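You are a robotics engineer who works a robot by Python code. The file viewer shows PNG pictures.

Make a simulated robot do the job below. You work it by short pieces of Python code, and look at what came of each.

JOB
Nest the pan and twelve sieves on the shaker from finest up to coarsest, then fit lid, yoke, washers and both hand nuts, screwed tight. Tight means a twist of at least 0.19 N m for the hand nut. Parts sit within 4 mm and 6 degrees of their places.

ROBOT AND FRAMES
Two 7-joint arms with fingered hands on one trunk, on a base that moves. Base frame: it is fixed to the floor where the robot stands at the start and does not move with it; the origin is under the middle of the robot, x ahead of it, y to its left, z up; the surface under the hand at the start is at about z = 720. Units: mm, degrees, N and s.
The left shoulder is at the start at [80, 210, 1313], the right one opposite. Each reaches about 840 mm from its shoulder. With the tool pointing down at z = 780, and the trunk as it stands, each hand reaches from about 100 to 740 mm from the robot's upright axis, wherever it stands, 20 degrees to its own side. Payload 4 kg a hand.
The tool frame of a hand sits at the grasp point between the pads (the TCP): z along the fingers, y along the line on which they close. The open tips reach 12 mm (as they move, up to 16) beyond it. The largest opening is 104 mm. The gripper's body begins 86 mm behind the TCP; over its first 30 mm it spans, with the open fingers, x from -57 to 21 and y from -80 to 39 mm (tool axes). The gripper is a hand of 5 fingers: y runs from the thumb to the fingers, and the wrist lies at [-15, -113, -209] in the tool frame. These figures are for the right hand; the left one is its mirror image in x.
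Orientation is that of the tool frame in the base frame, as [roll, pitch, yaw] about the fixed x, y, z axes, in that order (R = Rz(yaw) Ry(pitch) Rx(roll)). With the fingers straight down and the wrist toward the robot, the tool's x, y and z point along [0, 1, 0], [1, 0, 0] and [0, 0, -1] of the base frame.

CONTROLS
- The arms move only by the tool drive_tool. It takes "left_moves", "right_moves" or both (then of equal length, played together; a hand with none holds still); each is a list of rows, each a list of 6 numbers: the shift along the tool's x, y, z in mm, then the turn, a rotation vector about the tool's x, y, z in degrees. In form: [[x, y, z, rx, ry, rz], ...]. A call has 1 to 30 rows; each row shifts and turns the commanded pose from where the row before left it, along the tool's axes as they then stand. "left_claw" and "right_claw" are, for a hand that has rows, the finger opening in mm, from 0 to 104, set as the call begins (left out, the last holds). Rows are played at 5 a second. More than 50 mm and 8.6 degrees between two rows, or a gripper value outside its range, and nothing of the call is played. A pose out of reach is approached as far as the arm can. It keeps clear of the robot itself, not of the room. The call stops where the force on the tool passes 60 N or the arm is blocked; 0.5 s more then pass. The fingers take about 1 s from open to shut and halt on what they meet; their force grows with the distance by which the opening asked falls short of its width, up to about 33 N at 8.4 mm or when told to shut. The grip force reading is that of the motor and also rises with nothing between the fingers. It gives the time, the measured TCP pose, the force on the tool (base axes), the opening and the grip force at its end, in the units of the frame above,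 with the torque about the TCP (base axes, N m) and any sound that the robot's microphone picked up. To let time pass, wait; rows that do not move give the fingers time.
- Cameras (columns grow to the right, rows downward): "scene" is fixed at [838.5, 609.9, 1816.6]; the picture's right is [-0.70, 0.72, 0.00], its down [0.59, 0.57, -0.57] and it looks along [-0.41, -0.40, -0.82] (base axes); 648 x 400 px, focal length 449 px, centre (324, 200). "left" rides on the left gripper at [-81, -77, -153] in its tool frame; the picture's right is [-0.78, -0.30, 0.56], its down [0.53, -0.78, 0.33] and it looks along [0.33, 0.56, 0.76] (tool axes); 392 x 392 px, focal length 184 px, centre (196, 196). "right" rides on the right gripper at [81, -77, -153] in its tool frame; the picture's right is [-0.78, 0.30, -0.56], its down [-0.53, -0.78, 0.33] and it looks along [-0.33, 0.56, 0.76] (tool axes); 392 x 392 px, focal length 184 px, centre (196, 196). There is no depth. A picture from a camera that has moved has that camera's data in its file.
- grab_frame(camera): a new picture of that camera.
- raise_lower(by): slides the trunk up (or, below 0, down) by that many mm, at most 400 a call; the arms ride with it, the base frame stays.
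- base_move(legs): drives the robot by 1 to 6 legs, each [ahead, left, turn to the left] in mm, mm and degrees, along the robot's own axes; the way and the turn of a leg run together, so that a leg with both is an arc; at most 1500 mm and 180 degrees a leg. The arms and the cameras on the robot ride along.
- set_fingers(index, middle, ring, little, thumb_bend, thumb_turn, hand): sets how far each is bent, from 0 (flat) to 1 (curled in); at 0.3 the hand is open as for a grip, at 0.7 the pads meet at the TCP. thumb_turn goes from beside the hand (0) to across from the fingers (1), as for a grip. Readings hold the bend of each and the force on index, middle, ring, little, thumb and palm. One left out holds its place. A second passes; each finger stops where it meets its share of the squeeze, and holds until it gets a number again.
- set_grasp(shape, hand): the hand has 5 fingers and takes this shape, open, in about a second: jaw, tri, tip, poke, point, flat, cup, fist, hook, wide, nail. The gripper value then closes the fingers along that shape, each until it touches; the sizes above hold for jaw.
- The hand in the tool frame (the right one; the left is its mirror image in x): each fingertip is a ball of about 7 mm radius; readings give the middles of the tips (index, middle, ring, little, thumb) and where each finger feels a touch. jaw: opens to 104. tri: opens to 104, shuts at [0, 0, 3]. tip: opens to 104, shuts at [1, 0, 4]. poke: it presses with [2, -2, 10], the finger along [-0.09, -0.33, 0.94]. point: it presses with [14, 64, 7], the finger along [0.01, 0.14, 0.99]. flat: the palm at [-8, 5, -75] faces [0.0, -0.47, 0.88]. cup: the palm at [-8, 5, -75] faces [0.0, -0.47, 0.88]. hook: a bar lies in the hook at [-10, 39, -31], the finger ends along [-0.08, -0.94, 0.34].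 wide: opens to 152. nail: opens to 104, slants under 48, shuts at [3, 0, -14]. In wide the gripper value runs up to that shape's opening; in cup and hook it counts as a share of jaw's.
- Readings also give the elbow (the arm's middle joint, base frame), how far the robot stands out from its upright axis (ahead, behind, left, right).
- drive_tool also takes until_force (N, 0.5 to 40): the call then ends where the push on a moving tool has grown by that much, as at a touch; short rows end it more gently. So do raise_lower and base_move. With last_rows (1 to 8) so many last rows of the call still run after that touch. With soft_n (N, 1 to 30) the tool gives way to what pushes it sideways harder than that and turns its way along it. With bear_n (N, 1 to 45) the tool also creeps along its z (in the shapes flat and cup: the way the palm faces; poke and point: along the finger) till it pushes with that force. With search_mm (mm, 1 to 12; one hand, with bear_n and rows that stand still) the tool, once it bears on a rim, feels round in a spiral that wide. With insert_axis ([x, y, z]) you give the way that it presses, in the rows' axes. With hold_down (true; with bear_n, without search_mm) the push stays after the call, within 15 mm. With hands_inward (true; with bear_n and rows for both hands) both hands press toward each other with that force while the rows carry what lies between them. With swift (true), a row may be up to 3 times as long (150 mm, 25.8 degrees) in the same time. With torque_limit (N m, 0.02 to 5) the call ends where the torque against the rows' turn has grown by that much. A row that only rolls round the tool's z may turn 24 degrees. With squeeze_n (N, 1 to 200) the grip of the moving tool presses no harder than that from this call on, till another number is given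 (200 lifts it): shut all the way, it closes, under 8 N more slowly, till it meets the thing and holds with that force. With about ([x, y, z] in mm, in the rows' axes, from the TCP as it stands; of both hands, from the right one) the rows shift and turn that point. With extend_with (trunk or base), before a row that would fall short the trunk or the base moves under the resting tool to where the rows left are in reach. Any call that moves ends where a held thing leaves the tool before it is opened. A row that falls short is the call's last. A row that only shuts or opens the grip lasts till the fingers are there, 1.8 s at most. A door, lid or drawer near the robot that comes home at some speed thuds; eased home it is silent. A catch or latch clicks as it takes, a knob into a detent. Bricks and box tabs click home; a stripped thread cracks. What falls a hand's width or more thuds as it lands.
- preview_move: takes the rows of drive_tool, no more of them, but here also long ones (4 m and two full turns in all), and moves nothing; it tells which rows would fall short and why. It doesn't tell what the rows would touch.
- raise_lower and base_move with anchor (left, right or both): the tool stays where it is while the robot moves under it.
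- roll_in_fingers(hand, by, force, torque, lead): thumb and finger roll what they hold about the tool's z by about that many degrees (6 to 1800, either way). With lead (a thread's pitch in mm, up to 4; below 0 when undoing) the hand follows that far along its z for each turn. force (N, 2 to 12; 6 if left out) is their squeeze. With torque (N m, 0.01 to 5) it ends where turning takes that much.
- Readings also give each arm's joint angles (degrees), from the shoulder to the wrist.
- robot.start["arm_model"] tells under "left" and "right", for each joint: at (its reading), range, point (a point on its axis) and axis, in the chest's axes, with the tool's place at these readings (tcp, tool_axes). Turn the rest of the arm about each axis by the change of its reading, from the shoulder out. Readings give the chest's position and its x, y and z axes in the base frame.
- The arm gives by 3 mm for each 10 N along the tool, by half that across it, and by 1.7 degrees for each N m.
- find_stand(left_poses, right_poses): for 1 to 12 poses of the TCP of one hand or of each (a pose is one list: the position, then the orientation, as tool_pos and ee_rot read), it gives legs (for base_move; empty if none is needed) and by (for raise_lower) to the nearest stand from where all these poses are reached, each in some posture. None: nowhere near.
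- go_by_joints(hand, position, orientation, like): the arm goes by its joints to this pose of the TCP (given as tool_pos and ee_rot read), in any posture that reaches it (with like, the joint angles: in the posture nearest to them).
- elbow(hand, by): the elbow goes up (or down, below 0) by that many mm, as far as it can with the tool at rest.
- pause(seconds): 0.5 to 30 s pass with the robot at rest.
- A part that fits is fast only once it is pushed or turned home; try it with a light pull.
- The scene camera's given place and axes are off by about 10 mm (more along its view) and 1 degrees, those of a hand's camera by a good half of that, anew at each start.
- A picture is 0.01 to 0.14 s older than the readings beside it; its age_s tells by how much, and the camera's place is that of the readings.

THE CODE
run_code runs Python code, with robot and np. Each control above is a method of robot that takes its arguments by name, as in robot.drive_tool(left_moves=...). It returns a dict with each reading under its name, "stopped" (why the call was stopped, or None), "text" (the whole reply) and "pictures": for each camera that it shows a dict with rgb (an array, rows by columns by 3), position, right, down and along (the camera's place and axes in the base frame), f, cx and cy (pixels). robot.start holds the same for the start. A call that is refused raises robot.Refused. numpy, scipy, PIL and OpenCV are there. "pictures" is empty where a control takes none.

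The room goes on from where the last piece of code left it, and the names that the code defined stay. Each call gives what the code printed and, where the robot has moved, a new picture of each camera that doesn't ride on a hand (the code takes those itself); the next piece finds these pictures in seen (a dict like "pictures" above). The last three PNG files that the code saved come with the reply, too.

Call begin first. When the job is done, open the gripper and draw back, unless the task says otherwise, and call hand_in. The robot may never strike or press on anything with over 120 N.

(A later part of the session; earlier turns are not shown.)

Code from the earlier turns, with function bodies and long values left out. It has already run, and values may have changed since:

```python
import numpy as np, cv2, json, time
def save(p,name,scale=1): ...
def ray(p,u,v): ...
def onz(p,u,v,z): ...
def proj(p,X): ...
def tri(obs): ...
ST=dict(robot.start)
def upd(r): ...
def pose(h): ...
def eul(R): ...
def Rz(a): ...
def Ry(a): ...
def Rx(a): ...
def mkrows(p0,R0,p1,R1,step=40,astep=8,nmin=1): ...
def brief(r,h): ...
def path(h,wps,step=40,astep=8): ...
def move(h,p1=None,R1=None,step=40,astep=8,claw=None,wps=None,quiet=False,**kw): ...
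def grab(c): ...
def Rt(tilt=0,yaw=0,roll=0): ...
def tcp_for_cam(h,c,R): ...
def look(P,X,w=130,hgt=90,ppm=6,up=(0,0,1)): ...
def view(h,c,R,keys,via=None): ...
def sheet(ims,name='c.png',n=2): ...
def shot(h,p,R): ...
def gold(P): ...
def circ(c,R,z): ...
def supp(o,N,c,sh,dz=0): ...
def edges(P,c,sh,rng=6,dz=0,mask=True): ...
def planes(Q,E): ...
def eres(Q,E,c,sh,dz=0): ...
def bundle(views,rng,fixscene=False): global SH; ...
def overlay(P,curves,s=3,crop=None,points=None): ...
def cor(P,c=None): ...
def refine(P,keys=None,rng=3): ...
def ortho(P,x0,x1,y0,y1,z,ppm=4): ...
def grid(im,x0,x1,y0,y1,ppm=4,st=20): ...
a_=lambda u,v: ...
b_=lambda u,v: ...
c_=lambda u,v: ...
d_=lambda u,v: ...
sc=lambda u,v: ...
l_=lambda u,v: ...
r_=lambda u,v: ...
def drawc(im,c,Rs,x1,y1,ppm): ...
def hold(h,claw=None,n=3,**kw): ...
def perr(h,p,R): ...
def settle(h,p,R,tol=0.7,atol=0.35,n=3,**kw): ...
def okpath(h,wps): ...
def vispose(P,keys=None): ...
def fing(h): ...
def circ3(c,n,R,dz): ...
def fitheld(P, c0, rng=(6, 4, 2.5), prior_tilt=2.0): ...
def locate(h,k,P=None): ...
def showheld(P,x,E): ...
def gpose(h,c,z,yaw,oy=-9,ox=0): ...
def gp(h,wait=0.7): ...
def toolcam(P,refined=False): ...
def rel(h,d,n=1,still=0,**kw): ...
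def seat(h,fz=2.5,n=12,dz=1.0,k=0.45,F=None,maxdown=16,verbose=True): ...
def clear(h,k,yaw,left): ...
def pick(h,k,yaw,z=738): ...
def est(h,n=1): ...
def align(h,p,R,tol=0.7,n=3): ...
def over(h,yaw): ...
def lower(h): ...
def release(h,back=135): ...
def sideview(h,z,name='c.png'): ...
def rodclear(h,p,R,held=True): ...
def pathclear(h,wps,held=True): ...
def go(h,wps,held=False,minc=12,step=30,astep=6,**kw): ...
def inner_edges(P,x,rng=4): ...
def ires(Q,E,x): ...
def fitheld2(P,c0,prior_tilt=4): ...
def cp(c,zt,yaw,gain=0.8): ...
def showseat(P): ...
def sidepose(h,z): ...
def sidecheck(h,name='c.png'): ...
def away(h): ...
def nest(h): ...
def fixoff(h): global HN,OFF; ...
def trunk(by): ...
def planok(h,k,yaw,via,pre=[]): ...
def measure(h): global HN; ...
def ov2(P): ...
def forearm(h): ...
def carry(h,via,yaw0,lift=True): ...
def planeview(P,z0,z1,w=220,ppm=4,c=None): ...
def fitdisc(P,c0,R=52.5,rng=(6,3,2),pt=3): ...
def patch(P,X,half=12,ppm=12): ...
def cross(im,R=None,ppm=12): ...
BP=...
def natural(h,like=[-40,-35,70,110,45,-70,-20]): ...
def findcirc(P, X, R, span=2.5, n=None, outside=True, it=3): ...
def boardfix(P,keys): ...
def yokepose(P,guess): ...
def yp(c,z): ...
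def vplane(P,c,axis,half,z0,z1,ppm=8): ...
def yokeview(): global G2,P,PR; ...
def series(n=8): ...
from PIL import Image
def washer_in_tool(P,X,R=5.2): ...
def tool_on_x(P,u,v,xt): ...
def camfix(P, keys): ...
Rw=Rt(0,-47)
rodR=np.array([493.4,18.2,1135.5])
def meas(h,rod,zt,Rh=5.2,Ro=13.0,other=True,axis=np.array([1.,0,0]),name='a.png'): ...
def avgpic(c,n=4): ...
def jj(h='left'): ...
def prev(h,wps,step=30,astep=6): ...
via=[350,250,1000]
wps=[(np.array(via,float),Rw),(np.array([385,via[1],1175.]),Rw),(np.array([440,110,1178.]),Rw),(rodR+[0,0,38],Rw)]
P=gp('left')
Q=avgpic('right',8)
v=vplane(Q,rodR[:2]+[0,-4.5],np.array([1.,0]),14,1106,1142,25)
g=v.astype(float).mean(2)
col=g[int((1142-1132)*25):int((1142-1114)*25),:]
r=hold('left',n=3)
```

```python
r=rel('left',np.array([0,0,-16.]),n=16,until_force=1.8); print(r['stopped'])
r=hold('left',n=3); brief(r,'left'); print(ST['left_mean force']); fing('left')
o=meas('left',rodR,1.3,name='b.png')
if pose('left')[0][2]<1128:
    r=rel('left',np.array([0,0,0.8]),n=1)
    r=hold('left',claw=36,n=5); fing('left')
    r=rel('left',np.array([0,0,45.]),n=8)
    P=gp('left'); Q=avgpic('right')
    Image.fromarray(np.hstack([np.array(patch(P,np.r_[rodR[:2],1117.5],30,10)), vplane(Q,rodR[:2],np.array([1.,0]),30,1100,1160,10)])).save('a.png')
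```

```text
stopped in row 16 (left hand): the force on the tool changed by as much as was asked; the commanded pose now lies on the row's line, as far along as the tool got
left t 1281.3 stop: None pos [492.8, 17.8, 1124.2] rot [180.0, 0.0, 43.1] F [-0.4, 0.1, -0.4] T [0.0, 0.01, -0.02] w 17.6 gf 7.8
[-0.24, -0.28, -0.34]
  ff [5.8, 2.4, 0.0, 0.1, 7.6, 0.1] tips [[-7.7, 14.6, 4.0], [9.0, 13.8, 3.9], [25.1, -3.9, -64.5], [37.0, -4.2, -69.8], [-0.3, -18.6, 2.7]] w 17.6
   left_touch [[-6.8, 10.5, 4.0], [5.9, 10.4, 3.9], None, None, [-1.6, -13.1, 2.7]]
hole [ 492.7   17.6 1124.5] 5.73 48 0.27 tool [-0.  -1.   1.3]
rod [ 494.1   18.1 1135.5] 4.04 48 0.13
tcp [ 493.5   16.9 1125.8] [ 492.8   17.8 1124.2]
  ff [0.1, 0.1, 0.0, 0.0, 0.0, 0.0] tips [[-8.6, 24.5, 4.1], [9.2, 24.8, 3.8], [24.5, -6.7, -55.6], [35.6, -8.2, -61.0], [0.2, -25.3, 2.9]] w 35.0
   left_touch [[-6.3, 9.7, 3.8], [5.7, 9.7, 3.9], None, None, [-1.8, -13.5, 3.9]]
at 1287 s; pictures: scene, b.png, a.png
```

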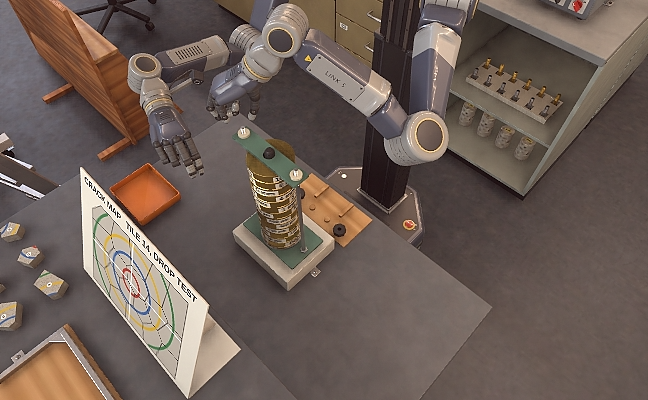

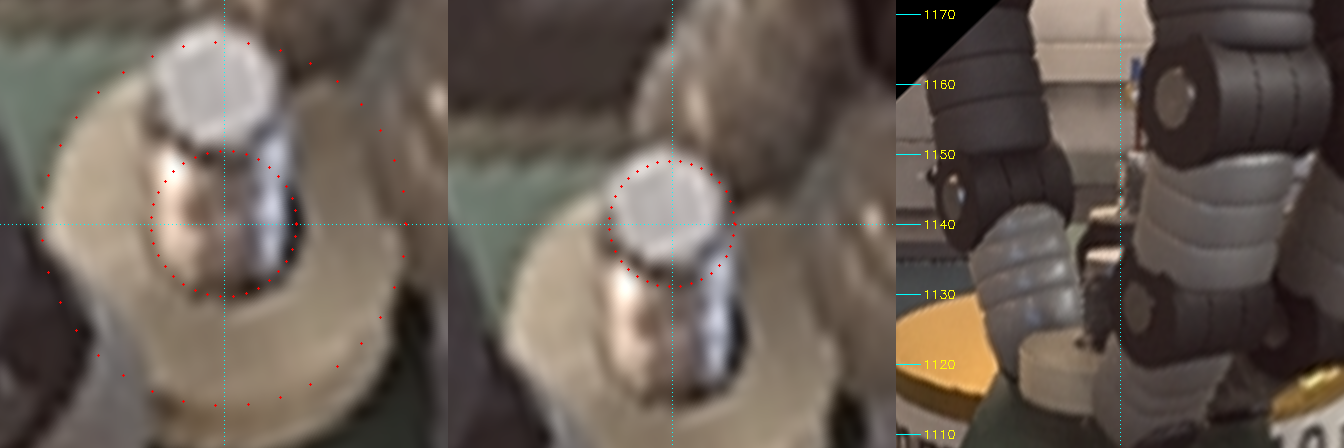

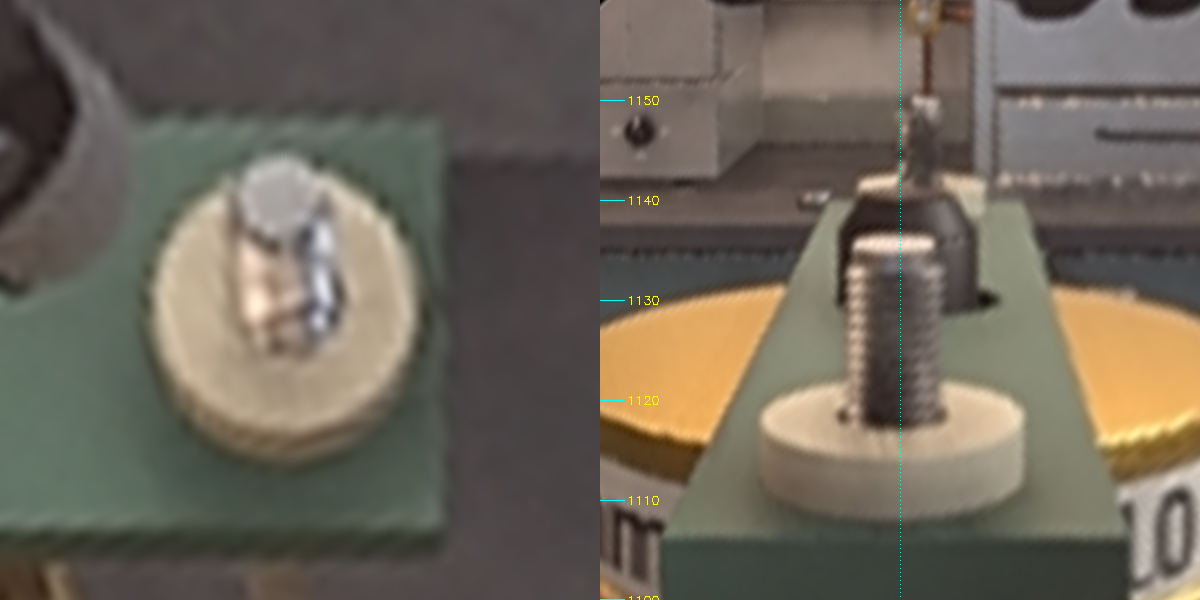

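```python
wps=[(np.array([440,110,1180.]),Rw),(np.array([385,260,1175.]),Rw),(np.array([330,380,1000.]),Rw),(np.array([300,400,900.]),Rw)]
print(prev('left',wps))
r=move('left',wps=wps,step=30,astep=6,claw=44); jj()
natural('left',[-50,-35,60,105,55,-60,-60]); jj()
nr=np.array([351.5,12.4,747.5])
wps=[(np.array([320,220,850.]),Rw),(np.array([335,90,820.]),Rw)]
r=move('left',wps=wps,step=20); jj()
P=gp('left'); save(P,'a.png',2)
ims=[]
for k in ('nL','nR'):
    c=findcirc(P,np.array(BP[k][:3]),5.2); print(k,c)
    ims.append(np.array(cross(patch(P,c[0],24,12),[16.7,18],12)))
Image.fromarray(np.hstack(ims)).save('b.png')
```

```text
(22, 'every row is in reach\nleft fingertips at the last pose, as now bent (base frame): [[310.0, 375.0, 894.0], [323.0, 388.0, 894.0], [313.0, 422.0, 953.0], [320.0, 430.0, 960.0], [282.0, 419.0, 895.0]]')
left t 1292.7 stop: None pos [299.4, 395.8, 895.7] rot [180.0, 0.0, 43.1] F [-0.1, -0.1, 0.3] T [0.02, -0.04, -0.01] w 41.7 gf 0.1
[97.6, 10.8, -41.5, 91.7, 45.0, -105.0, -93.9] [60.9, 249.0, 1035.2] [299.4 395.8 895.7]
left t 1297.9 stop: None pos [298.2, 395.1, 894.4] rot [179.8, 0.1, 43.3] F [0.5, -0.3, 0.0] T [0.0, 0.0, 0.0] w 41.7 gf 0.1
[-56.8, -38.6, 85.2, 91.7, 74.8, -79.7, -79.1] [-38.7, 358.7, 1096.3]
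[-56.8, -38.6, 85.2, 91.7, 74.8, -79.7, -79.1] [-38.7, 358.7, 1096.3] [298.2 395.1 894.4]
left t 1302.4 stop: None pos [333.0, 91.5, 819.2] rot [-179.7, 0.2, 42.9] F [0.3, 0.3, -0.1] T [0.02, 0.03, 0.02] w 41.7 gf 0.1
[-41.7, -20.4, 22.5, 99.7, 29.5, -49.5, -37.4] [-17.4, 282.7, 1058.9] [333.   91.5 819.2]
nL (array([359. , 185.2, 748.2]), np.float64(5.33), 48, 0.08)
nR (array([351.1,  12.3, 748.2]), np.float64(5.27), 48, 0.12)
at 1303 s; pictures: scene, a.png, b.png
```

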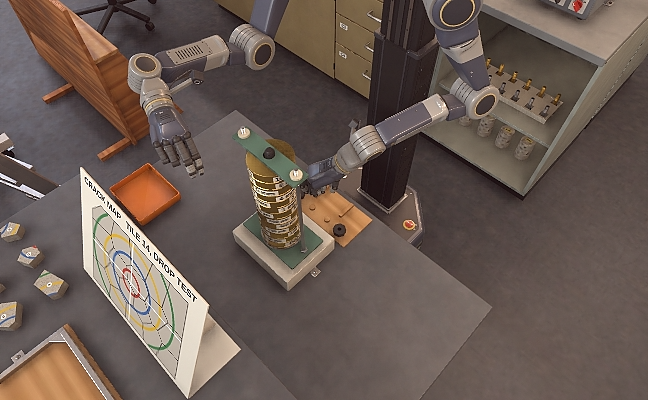

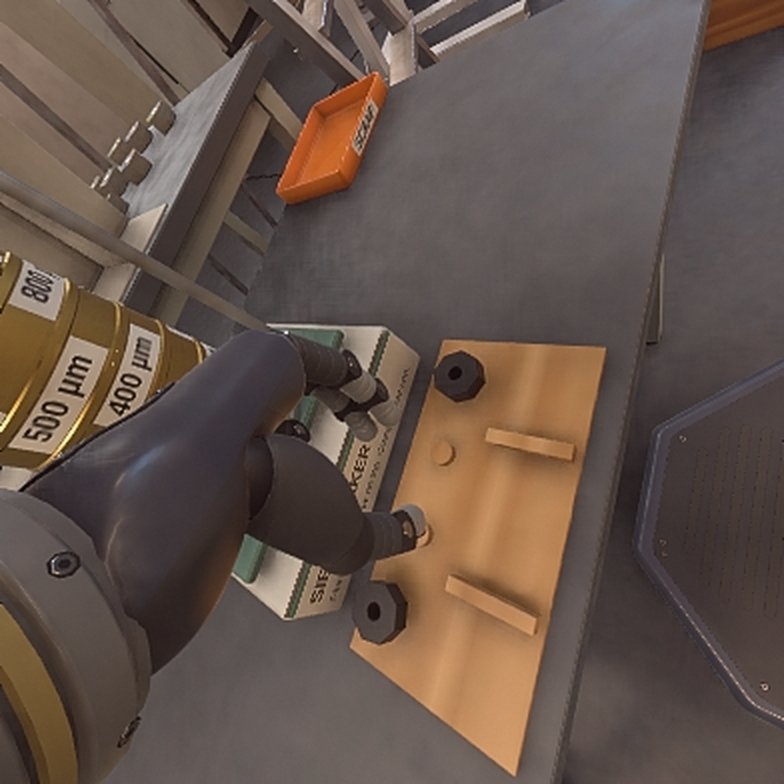

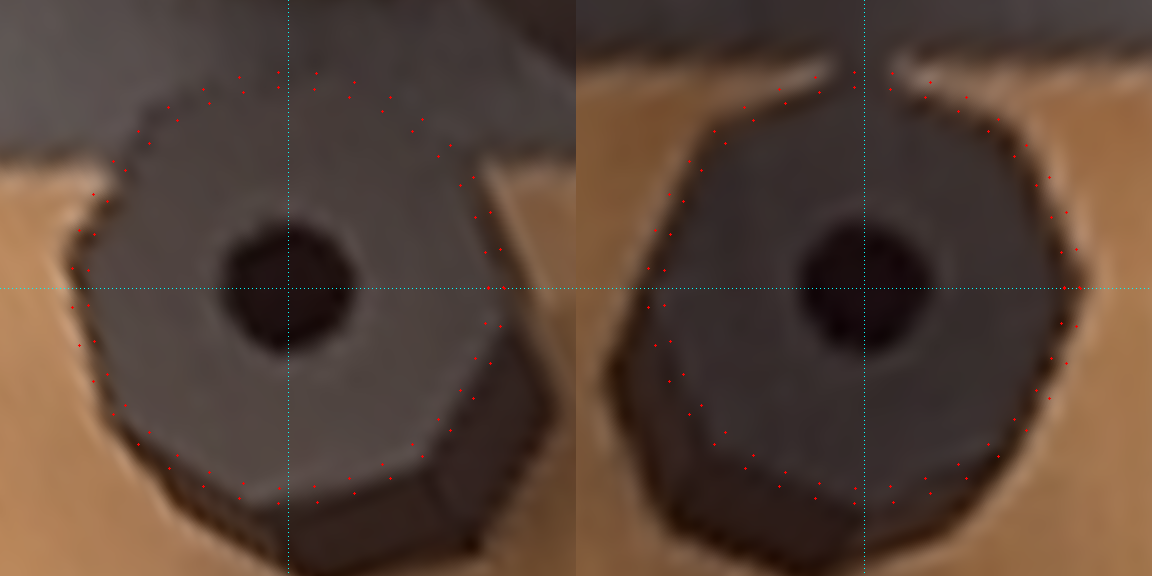

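```python
Rn=Rt(0,-65.5)
wps=[(nr+[-3,0,60],Rn),(nr+[0,0,25],Rn)]
print(prev('left',wps+[(nr,Rn)],20))
r=move('left',wps=wps[:1],step=20,astep=6); jj()
r=move('left',wps=wps[1:],step=6,until_force=3)
P=gp('left'); t=washer_in_tool(P,BP['nR'][:3]); print(t)
r=rel('left',Rn@np.array([t[0][0]-0.3,t[0][1]+0.3,t[0][2]-6]),n=6,until_force=3); print(r['stopped'])
P=gp('left'); t=washer_in_tool(P,BP['nR'][:3]); print(t, toolcam(P)[0], pose('left')[0])
fing('left'); save(P,'a.png',2); jj()
```

```text
(9, 'every row is in reach\nleft fingertips at the last pose, as now bent (base frame): [[358.0, -18.0, 744.0], [373.0, -11.0, 744.0], [373.0, 29.0, 803.0], [383.0, 35.0, 810.0], [341.0, 40.0, 745.0]]')
left t 1304.5 stop: None pos [352.1, 12.8, 807.7] rot [-179.9, -0.1, 24.2] F [0.9, -0.1, 0.2] T [0.01, -0.03, 0.04] w 41.7 gf 0.0
[-46.6, -6.1, 23.4, 88.5, 31.2, -57.3, -53.1] [40.2, 239.0, 1036.3] [352.1  12.8 807.7]
left t 1306.5 stop: None pos [351.1, 12.4, 771.7] rot [179.9, -0.1, 24.9] F [0.0, -0.4, -0.3] T [-0.03, -0.01, 0.01] w 41.7 gf 0.0
(array([ 1.3,  0.2, 25.1]), array([351.5,  11.9, 748.2]), np.float64(5.43), 48, 0.08)
None
(array([ 0.2, -0.2,  5.7]), array([351.2,  12. , 748.2]), np.float64(5.4), 48, 0.1) [351.1  11.7 753.9] [351.3  12.5 752.4]
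  ff [0.0, 0.1, 0.0, 0.0, 0.0, 0.1] tips [[-8.7, 28.8, 3.8], [7.9, 29.6, 4.4], [24.5, -6.7, -55.6], [35.6, -8.2, -61.0], [-0.5, -30.5, 2.4]] w 41.7
   left_touch [[-6.3, 9.7, 3.8], [5.7, 9.7, 3.9], None, None, [-1.8, -13.5, 3.9]]
[-46.1, -4.4, 23.0, 76.5, 34.7, -48.3, -59.7] [45.9, 232.5, 1031.4] [351.3  12.5 752.4]
at 1309 s; pictures: scene, a.png
```

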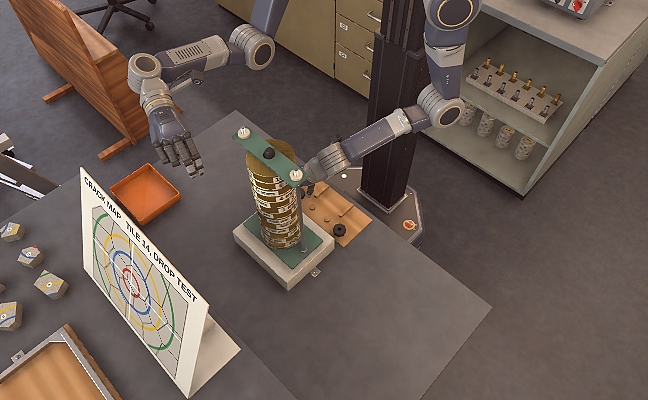

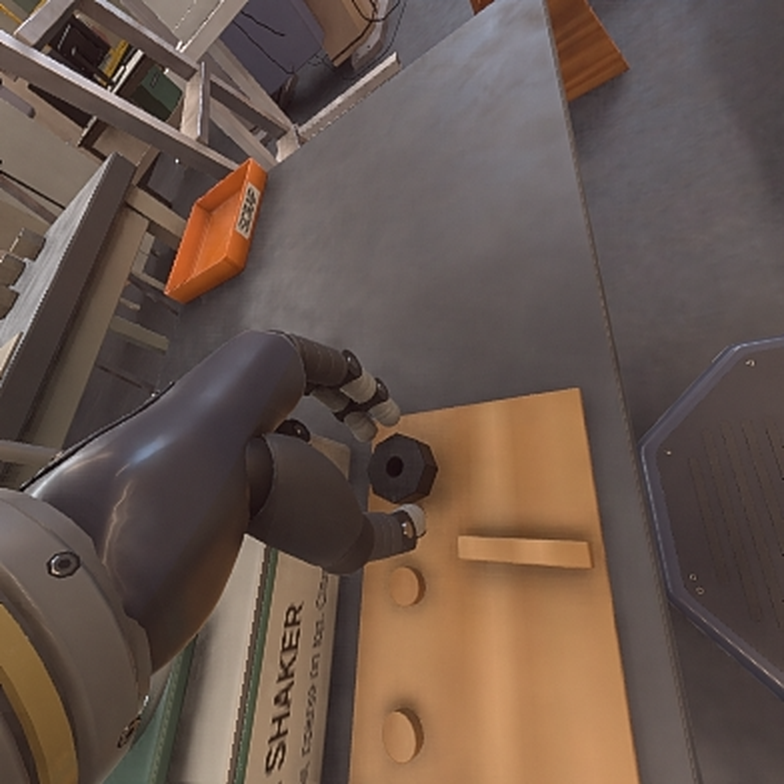

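```python
r=rel('left',np.array([0,0,-7.]),n=5,until_force=3); print(r['stopped'])
P=gp('left'); t=washer_in_tool(P,BP['nR'][:3]); print(t, toolcam(P)[0], pose('left')[0]); fing('left')
if t[0][2]<1.0 and np.abs(t[0][:2]).max()<2:
    r=hold('left',claw=0,n=6,squeeze_n=10); brief(r,'left'); fing('left')
    P=gp('left'); t=washer_in_tool(P,BP['nR'][:3]); print(t)
    r=rel('left',np.array([-0.5,0,8.]),n=4)
    r=rel('left',np.array([-4,0,22.]),n=4); brief(r,'left'); fing('left')
    P=gp('left'); p,Rm=toolcam(P); c=findcirc(P,p+Rm@np.array([0,0,t[0][2]]),5.2,span=3); print(c, Rm.T@(c[0]-p))
    Image.fromarray(np.array(cross(patch(P,c[0],28,14),[16.7,18],14))).save('b.png')
save(P,'a.png',2)
```

```text
None
(array([ 1. , -0.9, -1.4]), array([351.4,  12. , 748.2]), np.float64(5.36), 48, 0.06) [350.9  10.8 746.8] [350.8  11.5 746.8]
  ff [0.0, 0.0, 0.0, 0.0, 0.0, 0.1] tips [[-8.7, 28.8, 3.8], [7.9, 29.6, 4.4], [24.5, -6.7, -55.6], [35.6, -8.2, -61.0], [-0.5, -30.5, 2.4]] w 41.7
   left_touch [[-6.3, 9.7, 3.8], [5.7, 9.7, 3.9], None, None, [-1.8, -13.5, 3.9]]
left t 1313.5 stop: None pos [350.9, 11.4, 746.7] rot [179.9, -0.1, 24.9] F [-0.8, -0.7, -0.4] T [0.02, -0.02, -0.03] w 30.9 gf 9.8
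  ff [4.8, 4.3, 0.0, 0.0, 9.3, 0.0] tips [[-9.0, 20.9, 3.1], [8.9, 22.2, 4.3], [24.5, -5.9, -65.9], [36.2, -5.7, -70.3], [0.0, -23.0, 2.5]] w 30.9
   left_touch [[-7.5, 17.4, 4.4], [6.8, 18.2, 3.8], None, None, [0.5, -17.2, 3.6]]
(array([ 1.3, -0.4, -1.3]), array([352. ,  11.7, 748.2]), np.float64(5.38), 48, 0.07)
left t 1316.4 stop: None pos [345.4, 11.8, 775.9] rot [179.9, -0.2, 24.8] F [0.7, 0.1, -0.2] T [-0.04, 0.03, 0.01] w 30.9 gf 9.8
  ff [4.8, 4.3, 0.0, 0.1, 9.3, 0.0] tips [[-9.0, 20.9, 3.1], [8.9, 22.2, 4.3], [25.3, -3.8, -65.4], [37.0, -5.8, -71.1], [0.0, -23.0, 2.5]] w 30.9
   left_touch [[-7.1, 16.6, 4.0], [7.3, 18.3, 4.3], None, None, [-0.3, -18.5, 3.3]]
(array([348.5,  13.3, 778.1]), np.float64(5.38), 48, 0.08) [ 1.6 -0.4 -1.3]
at 1317 s; pictures: scene, b.png, a.png
```

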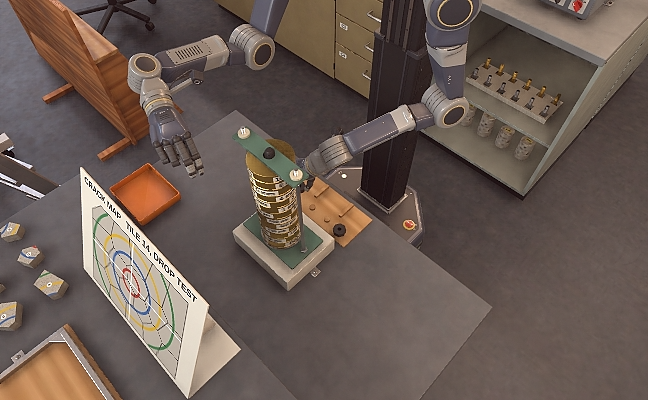

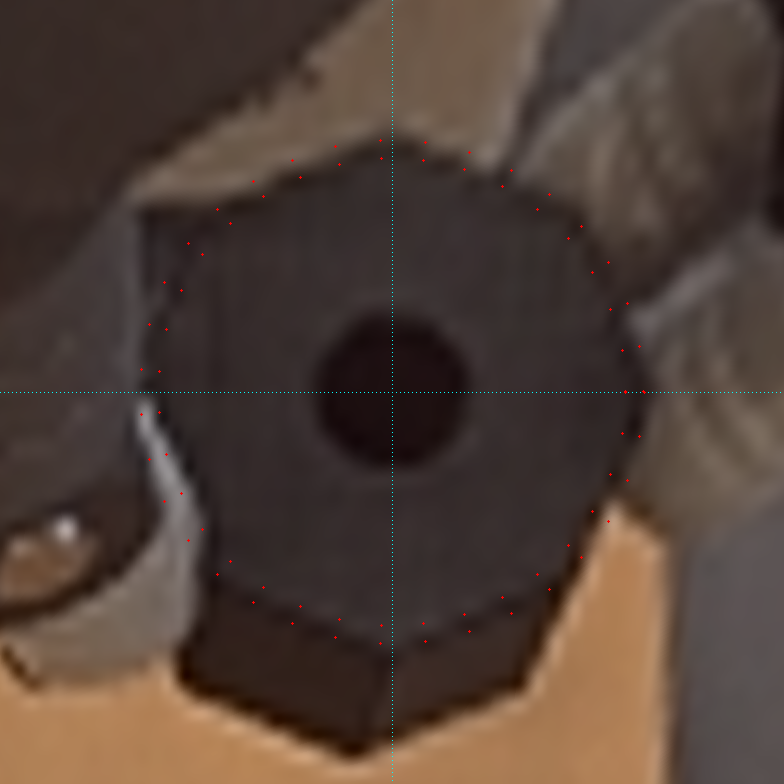

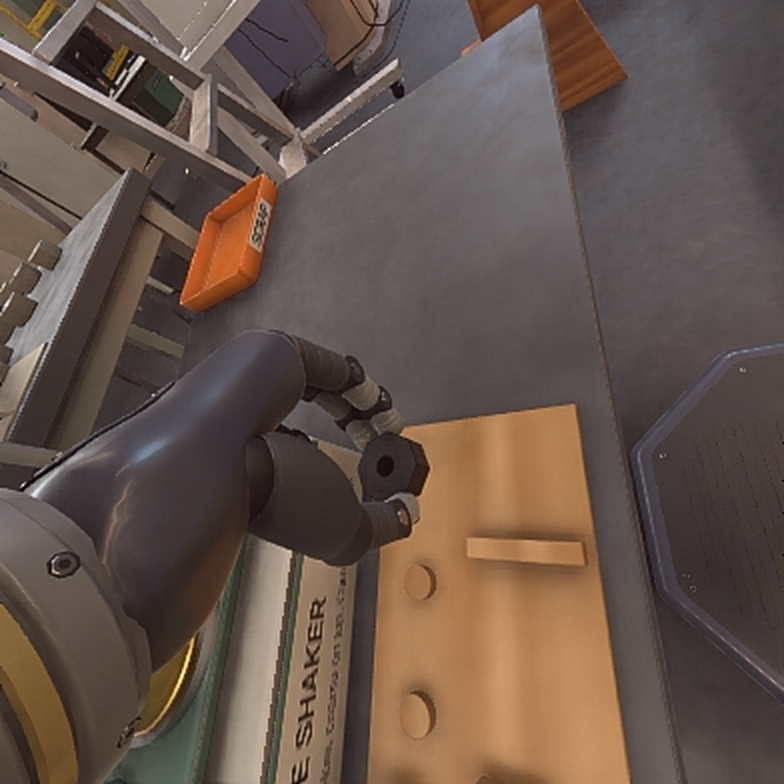

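```python
r=move('left',wps=[(np.array([340,60,820.]),Rn),(np.array([345,190,850.]),Rw)],step=20,astep=5,quiet=True); jj()
r=upd(robot.elbow(hand='left',by=-40)); jj()
via=[350,250,1000]
wps=[(np.array(via,float),Rw),(np.array([385,via[1],1185.]),Rw),(np.array([440,110,1188.]),Rw),(rodR+[0,0,48],Rw)]
pv=prev('left',wps); print(pv)
if 'every row' in pv[1] and ST['left_joint angles'][0]>-10:
    r=move('left',wps=wps,step=30,astep=6); jj(); fing('left')
    print([l for l in r['text'].split('\n') if 'reach' in l or 'allow' in l])
    P=gp('left'); Q=grab('right')
    save(P,'a.png',2); save(Q,'b.png',2)
```

```text
[-35.4, -20.2, 40.8, 102.9, 44.2, -65.3, -59.1] [-23.3, 263.3, 1056.3] [346.2 192.8 851.9]
[-25.3, -17.6, 34.6, 102.9, 42.2, -68.2, -62.4] [-20.1, 242.4, 1050.9] [345.8 192.4 852.8]
(23, 'every row is in reach\nleft fingertips at the last pose, as now bent (base frame): [[503.0, -5.0, 1177.0], [517.0, 6.0, 1177.0], [510.0, 37.0, 1247.0], [517.0, 47.0, 1252.0], [479.0, 34.0, 1178.0]]')
at 1320 s; pictures: scene
```

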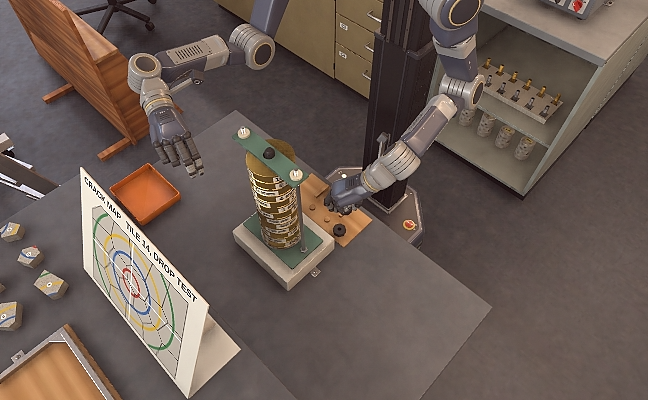

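```python
for by in (-40,-80):
    if ST['left_joint angles'][0]<0:
        r=upd(robot.elbow(hand='left',by=by)); jj()
pv=prev('left',wps); print(pv)
```

```text
[5.7, -13.9, 11.9, 102.9, 37.3, -74.1, -69.7] [-12.3, 196.8, 1043.9] [345.8 192.6 852.7]
(23, 'every row is in reach\nleft fingertips at the last pose, as now bent (base frame): [[502.0, -5.0, 1177.0], [515.0, 7.0, 1177.0], [509.0, 37.0, 1247.0], [517.0, 47.0, 1252.0], [478.0, 34.0, 1178.0]]')
at 1322 s; pictures: scene
```

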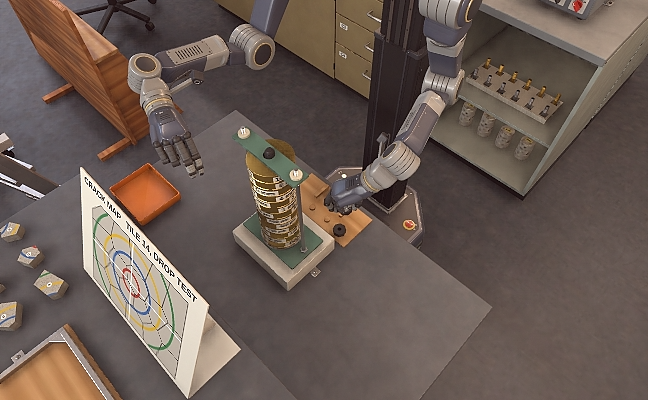

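```python
r=move('left',wps=wps,step=30,astep=6); jj(); fing('left')
print([l for l in r['text'].split('\n') if 'reach' in l or 'allow' in l])
P=gp('left'); Q=grab('right')
save(P,'a.png',2); save(Q,'b.png',2)
```

```text
left t 1327.2 stop: None pos [494.8, 19.5, 1179.3] rot [179.9, -0.1, 42.9] F [0.2, -0.2, -0.2] T [0.0, 0.0, 0.01] w 31.7 gf 10.3
[24.2, 70.2, -57.3, 98.3, 62.1, -87.4, 12.8] [328.2, 340.2, 1222.5] [ 494.8   19.5 1179.3]
  ff [5.8, 4.4, 0.0, 0.0, 9.7, 0.0] tips [[-8.1, 21.6, 4.8], [7.4, 22.1, 4.3], [25.3, -3.8, -65.4], [37.0, -5.8, -71.1], [1.1, -23.1, 1.9]] w 31.7
   left_touch [[-6.4, 17.1, 4.6], [7.7, 17.9, 4.0], None, None, [1.7, -18.3, 1.4]]
["left joints allow a turn about the tool's z of: [120.0, -160.0]"]
at 1328 s; pictures: scene, a.png, b.png
```

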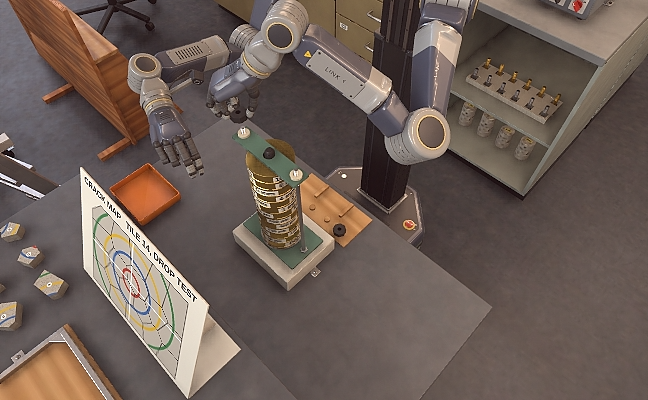

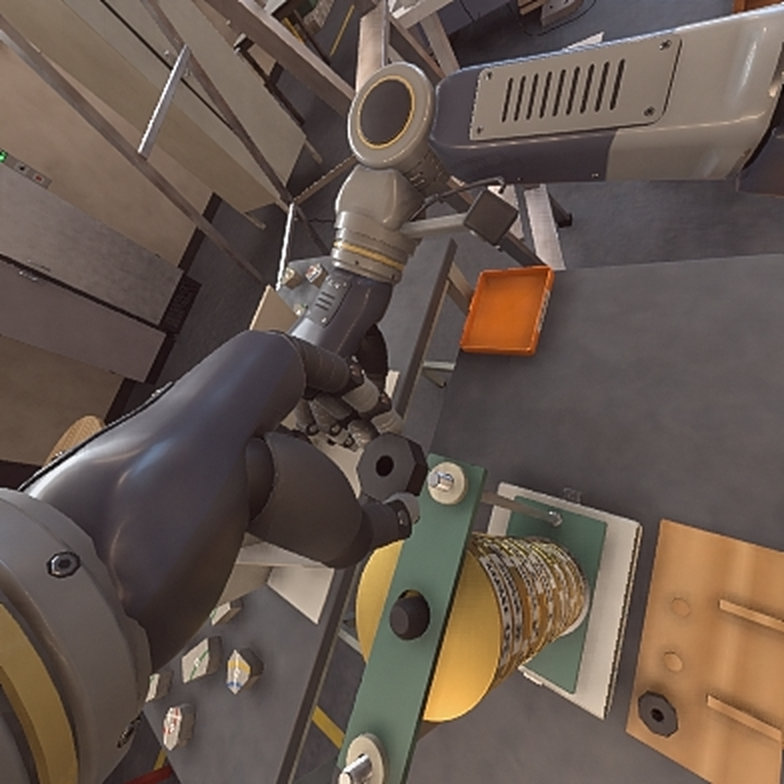

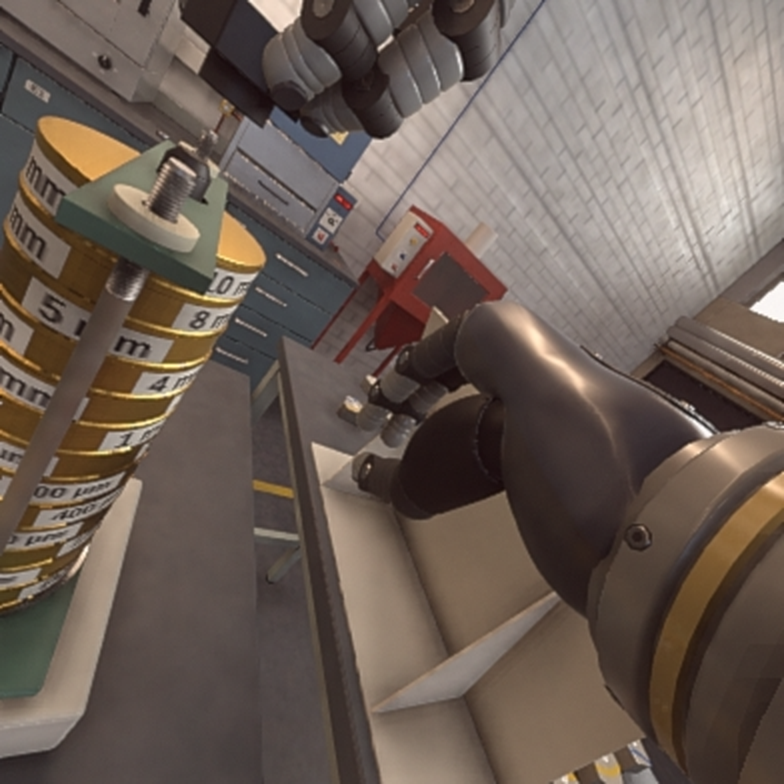

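```python
def measn(h,rod,zt=-1.3,name='a.png',z0=1110,z1=1185):
    o='right' if h=='left' else 'left'
    P=gp(h); p,Rm=toolcam(P); out={'P':P}
    X=p+Rm@np.array([0,0,zt])
    try:
        c,R_,n,m=findcirc(P,X,5.3,span=3); print('hole',c,R_,n,m,'tool',(Rm.T@(c-p)).round(1)); out['hole']=c
    except Exception as e: print('hole',e); c=X
    try:
        c2,R2,n2,m2=findcirc(P,rod,4.0,span=2,outside=False); print('rod',c2,R2,n2,m2); out['rod']=c2
    except Exception as e: print('rod',e)
    print('tcp',p,pose(h)[0])
    a=np.array(cross(patch(P,c,22.5,10),[5.3,18],10)); b=np.array(cross(patch(P,np.r_[c[:2],1118.5],22.5,10),[5,13],10))
    Q=avgpic(o,3); out['Q']=Q; v=vplane(Q,rod[:2],np.array([1.,0]),35,z0,z0+75,12)
    Image.fromarray(np.hstack([np.vstack([a,b]),v])).save(name)
    return out
o=measn('left',rodR,z0=1115)
```

```text
hole [ 495.9   19.8 1182.1] 5.45 48 0.14 tool [ 1.7 -0.2 -1.3]
rod [ 493.1   18.2 1135.5] 4.02 48 0.19
tcp [ 494.8   18.4 1180.8] [ 495.    19.5 1179.1]
at 1329 s; pictures: scene, a.png
```

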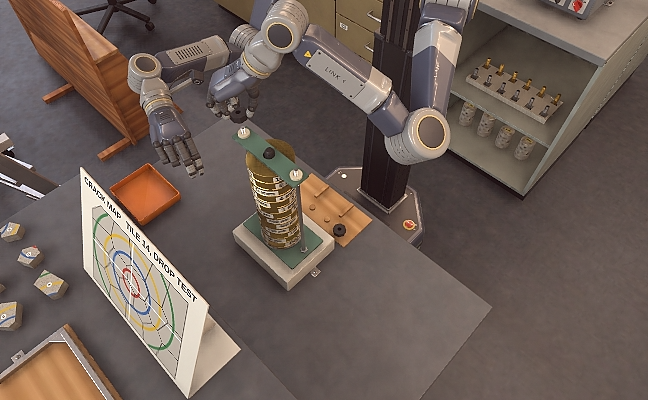

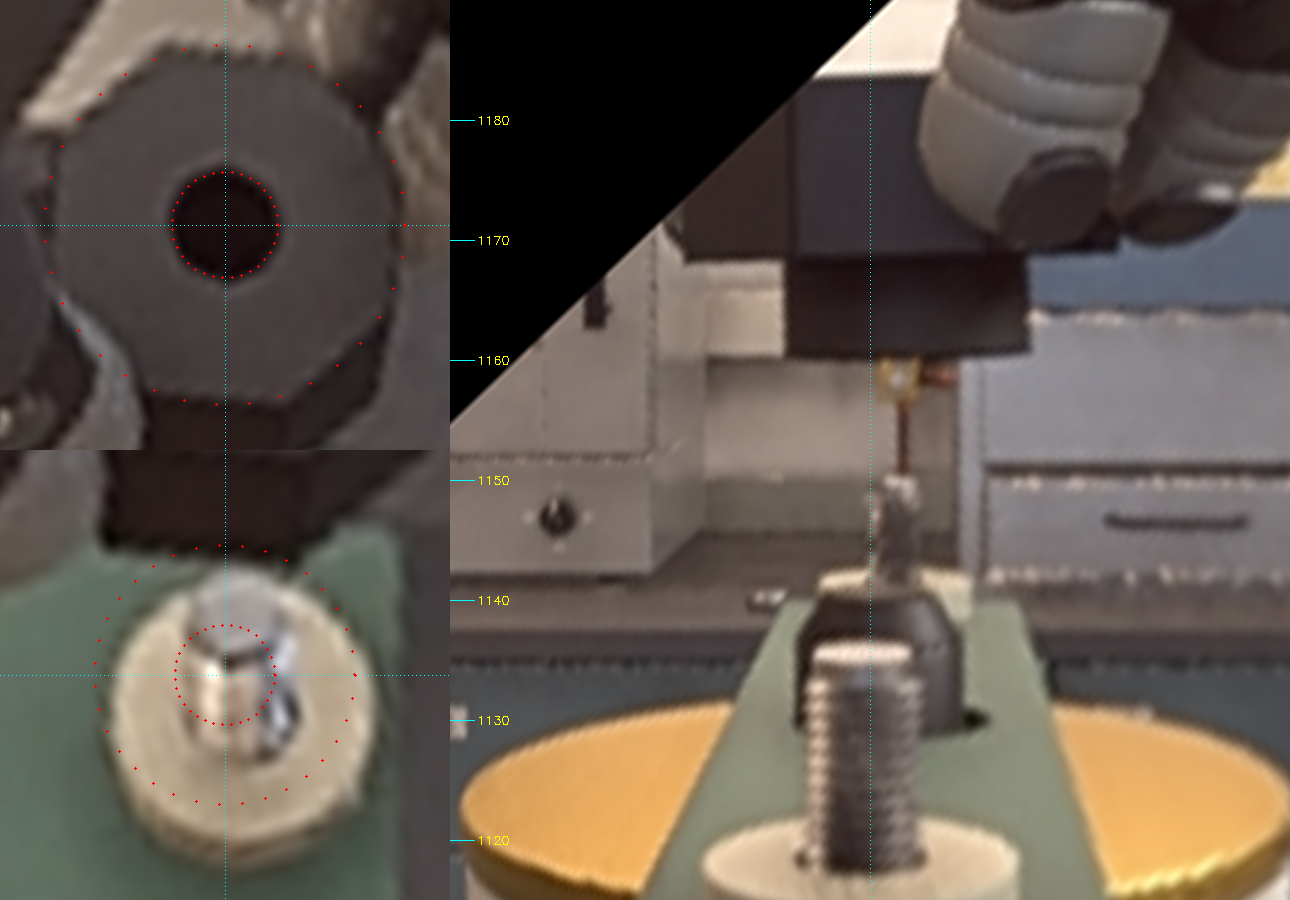

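```python
r=rel('left',np.array([-3.4,-1.6,-5]),n=2)
r=rel('left',np.array([0,0,-16.]),n=5,until_force=2); print(r['stopped'])
o=measn('left',rodR,z0=1105)
```

```text
None
hole [ 492.6   15.  1162.5] 5.36 48 0.13 tool [ 1.  -0.1 -1.3]
rod [ 500.9   17.7 1135.5] 4.0 4 0.06
tcp [ 491.9   14.2 1161.2] [ 491.    14.6 1160.9]
at 1332 s; pictures: scene, a.png
```

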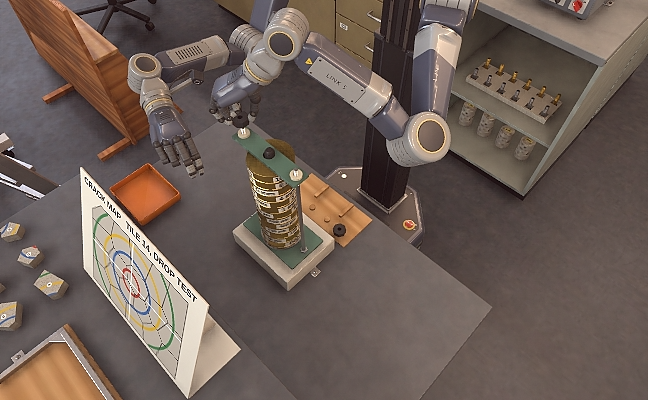

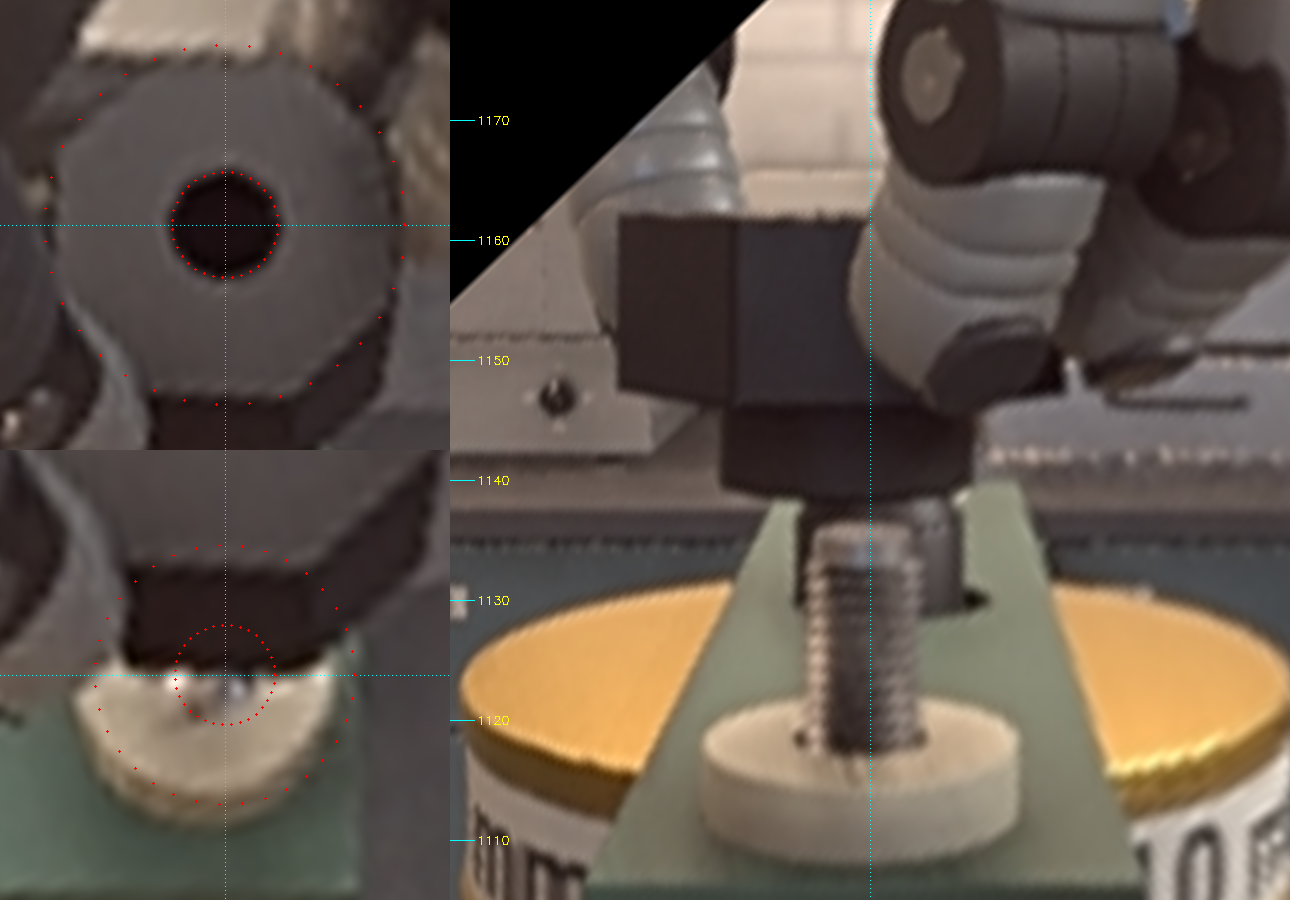

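```python
r=rel('left',np.array([1.2,1.7,-0.5]),n=2,still=1)
o=measn('left',rodR,z0=1105)
```

```text
hole [ 492.2   18.1 1162.6] 5.34 48 0.07 tool [ 1.4 -0.4 -1.3]
rod [ 496.4   18.3 1135.5] 4.04 16 0.18
tcp [ 491.5   16.8 1161.3] [ 491.8   16.4 1159.5]
Traceback (most recent call last):
  File "code151", line 2, in <module>
    o=measn('left',rodR,z0=1105)
  File "code149", line 14, in measn
    Image.fromarray(np.hstack([np.vstack([a,b]),v])).save(name)
                    ~~~~~~~~~^^^^^^^^^^^^^^^^^^^^^^
ValueError: all the input array dimensions except for the concatenation axis must match exactly, but along dimension 0, the array at index 0 has size 898 and the array at index 1 has size 900
at 1334 s; pictures: scene
```

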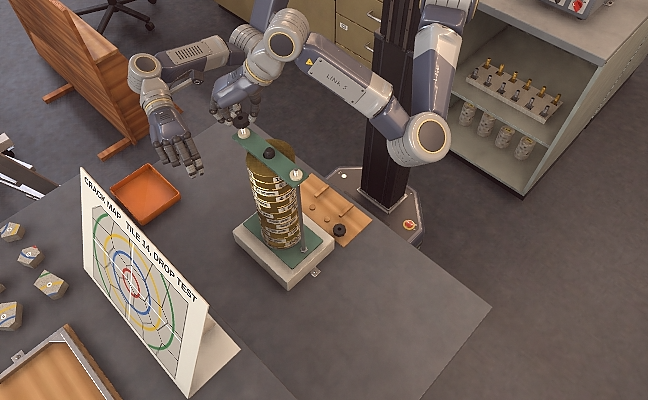

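```python
import cv2
def measn(h,rod,zt=-1.3,name='a.png',z0=1105):
    o='right' if h=='left' else 'left'
    P=gp(h); p,Rm=toolcam(P); out={'P':P}
    X=p+Rm@np.array([0,0,zt])
    try:
        c,R_,n,m=findcirc(P,X,5.3,span=3); print('hole',c,R_,n,m,'tool',(Rm.T@(c-p)).round(1)); out['hole']=c
    except Exception as e: print('hole',e); c=X
    print('tcp',p,pose(h)[0])
    f=lambda im: cv2.resize(np.array(im),(450,450))
    a=f(cross(patch(P,c,22.5,10),[5.3,18],10)); b=f(cross(patch(P,np.r_[c[:2],1118.5],22.5,10),[5,13],10))
    Q=avgpic(o,3); out['Q']=Q; v=cv2.resize(vplane(Q,rod[:2],np.array([1.,0]),35,z0,z0+75,12),(840,900))
    Image.fromarray(np.hstack([np.vstack([a,b]),v])).save(name)
    return out
o=measn('left',rodR,z0=1105)
```

```text
hole [ 492.7   18.5 1162.6] 5.36 48 0.07 tool [ 2.  -0.4 -1.3]
tcp [ 491.5   16.8 1161.3] [ 491.8   16.4 1159.4]
at 1334 s; pictures: scene, a.png
```

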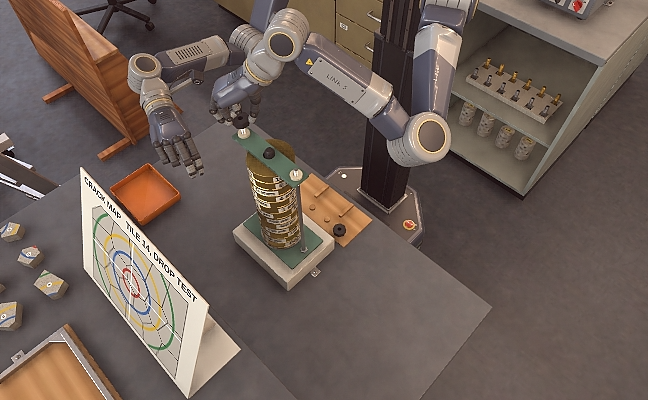

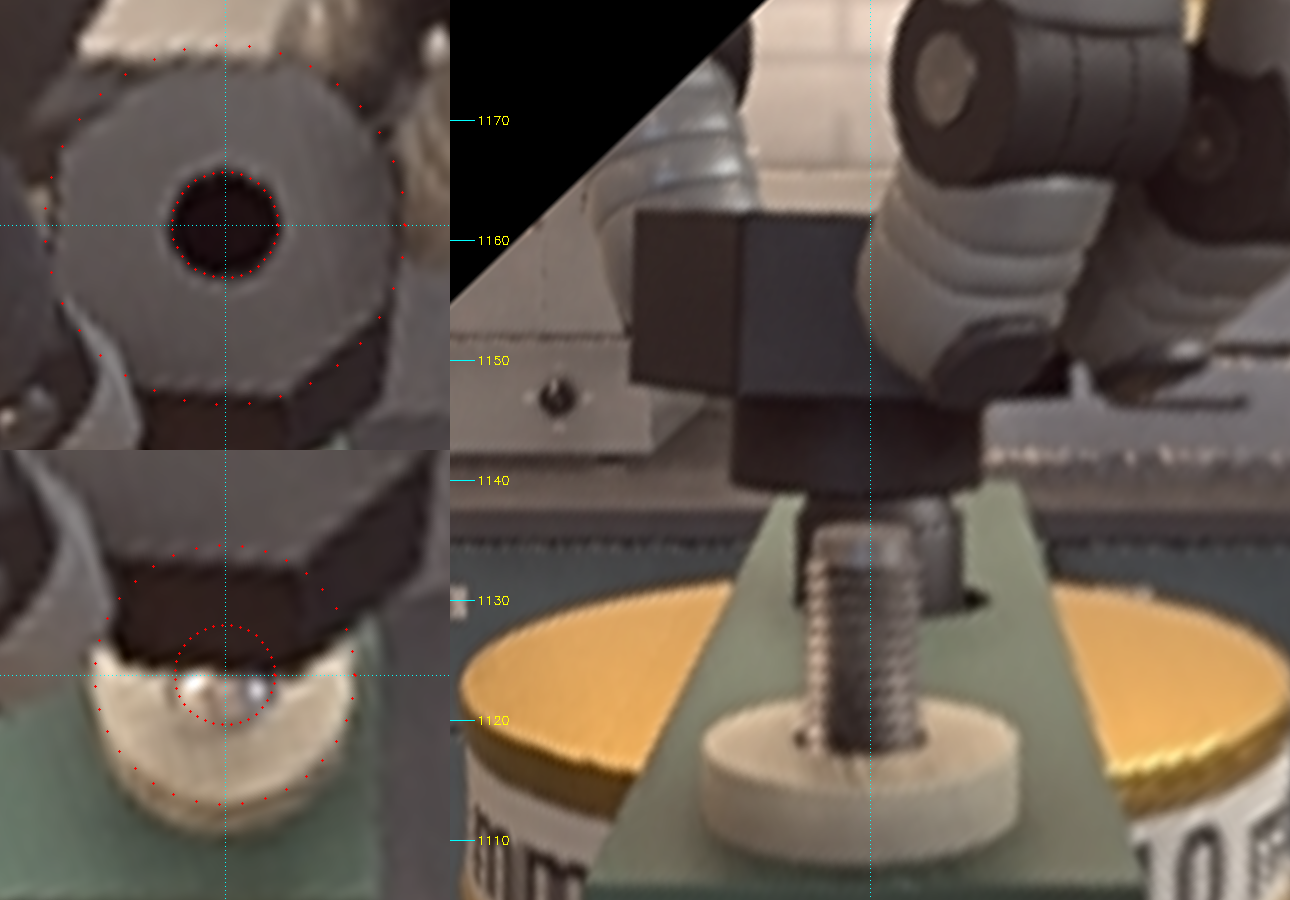

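```python
r=rel('left',np.array([0.5,0,-0.5]),n=1)
r=rel('left',np.array([0,0,-10.]),n=14,until_force=2.0); print(r['stopped'])
r=hold('left',n=3); brief(r,'left'); print(ST['left_mean force']); fing('left')
print([l for l in r['text'].split('\n') if 'sound' in l or 'allow' in l])
o=measn('left',rodR,z0=1105)
```

```text
None
left t 1338.5 stop: None pos [490.2, 17.4, 1150.7] rot [179.8, -0.2, 42.9] F [0.1, 0.4, -0.2] T [0.02, -0.02, -0.02] w 29.4 gf 6.9
[0.34, 0.09, -0.42]
  ff [3.7, 3.5, 0.0, 0.0, 6.9, 0.1] tips [[-8.7, 21.9, 3.7], [9.0, 21.7, 3.7], [25.3, -3.8, -65.4], [37.0, -5.8, -71.1], [-0.3, -23.0, 3.3]] w 29.4
   left_touch [[-7.0, 16.6, 4.0], [8.5, 17.8, 3.3], None, None, [0.0, -18.6, 2.7]]
["left joints allow a turn about the tool's z of: [160.0, -170.0]"]
hole [ 492.    18.9 1151.9] 5.44 48 0.06 tool [ 1.9 -0.5 -1.3]
tcp [ 491.    17.2 1150.6] [ 490.2   17.4 1150.7]
at 1339 s; pictures: scene, a.png
```

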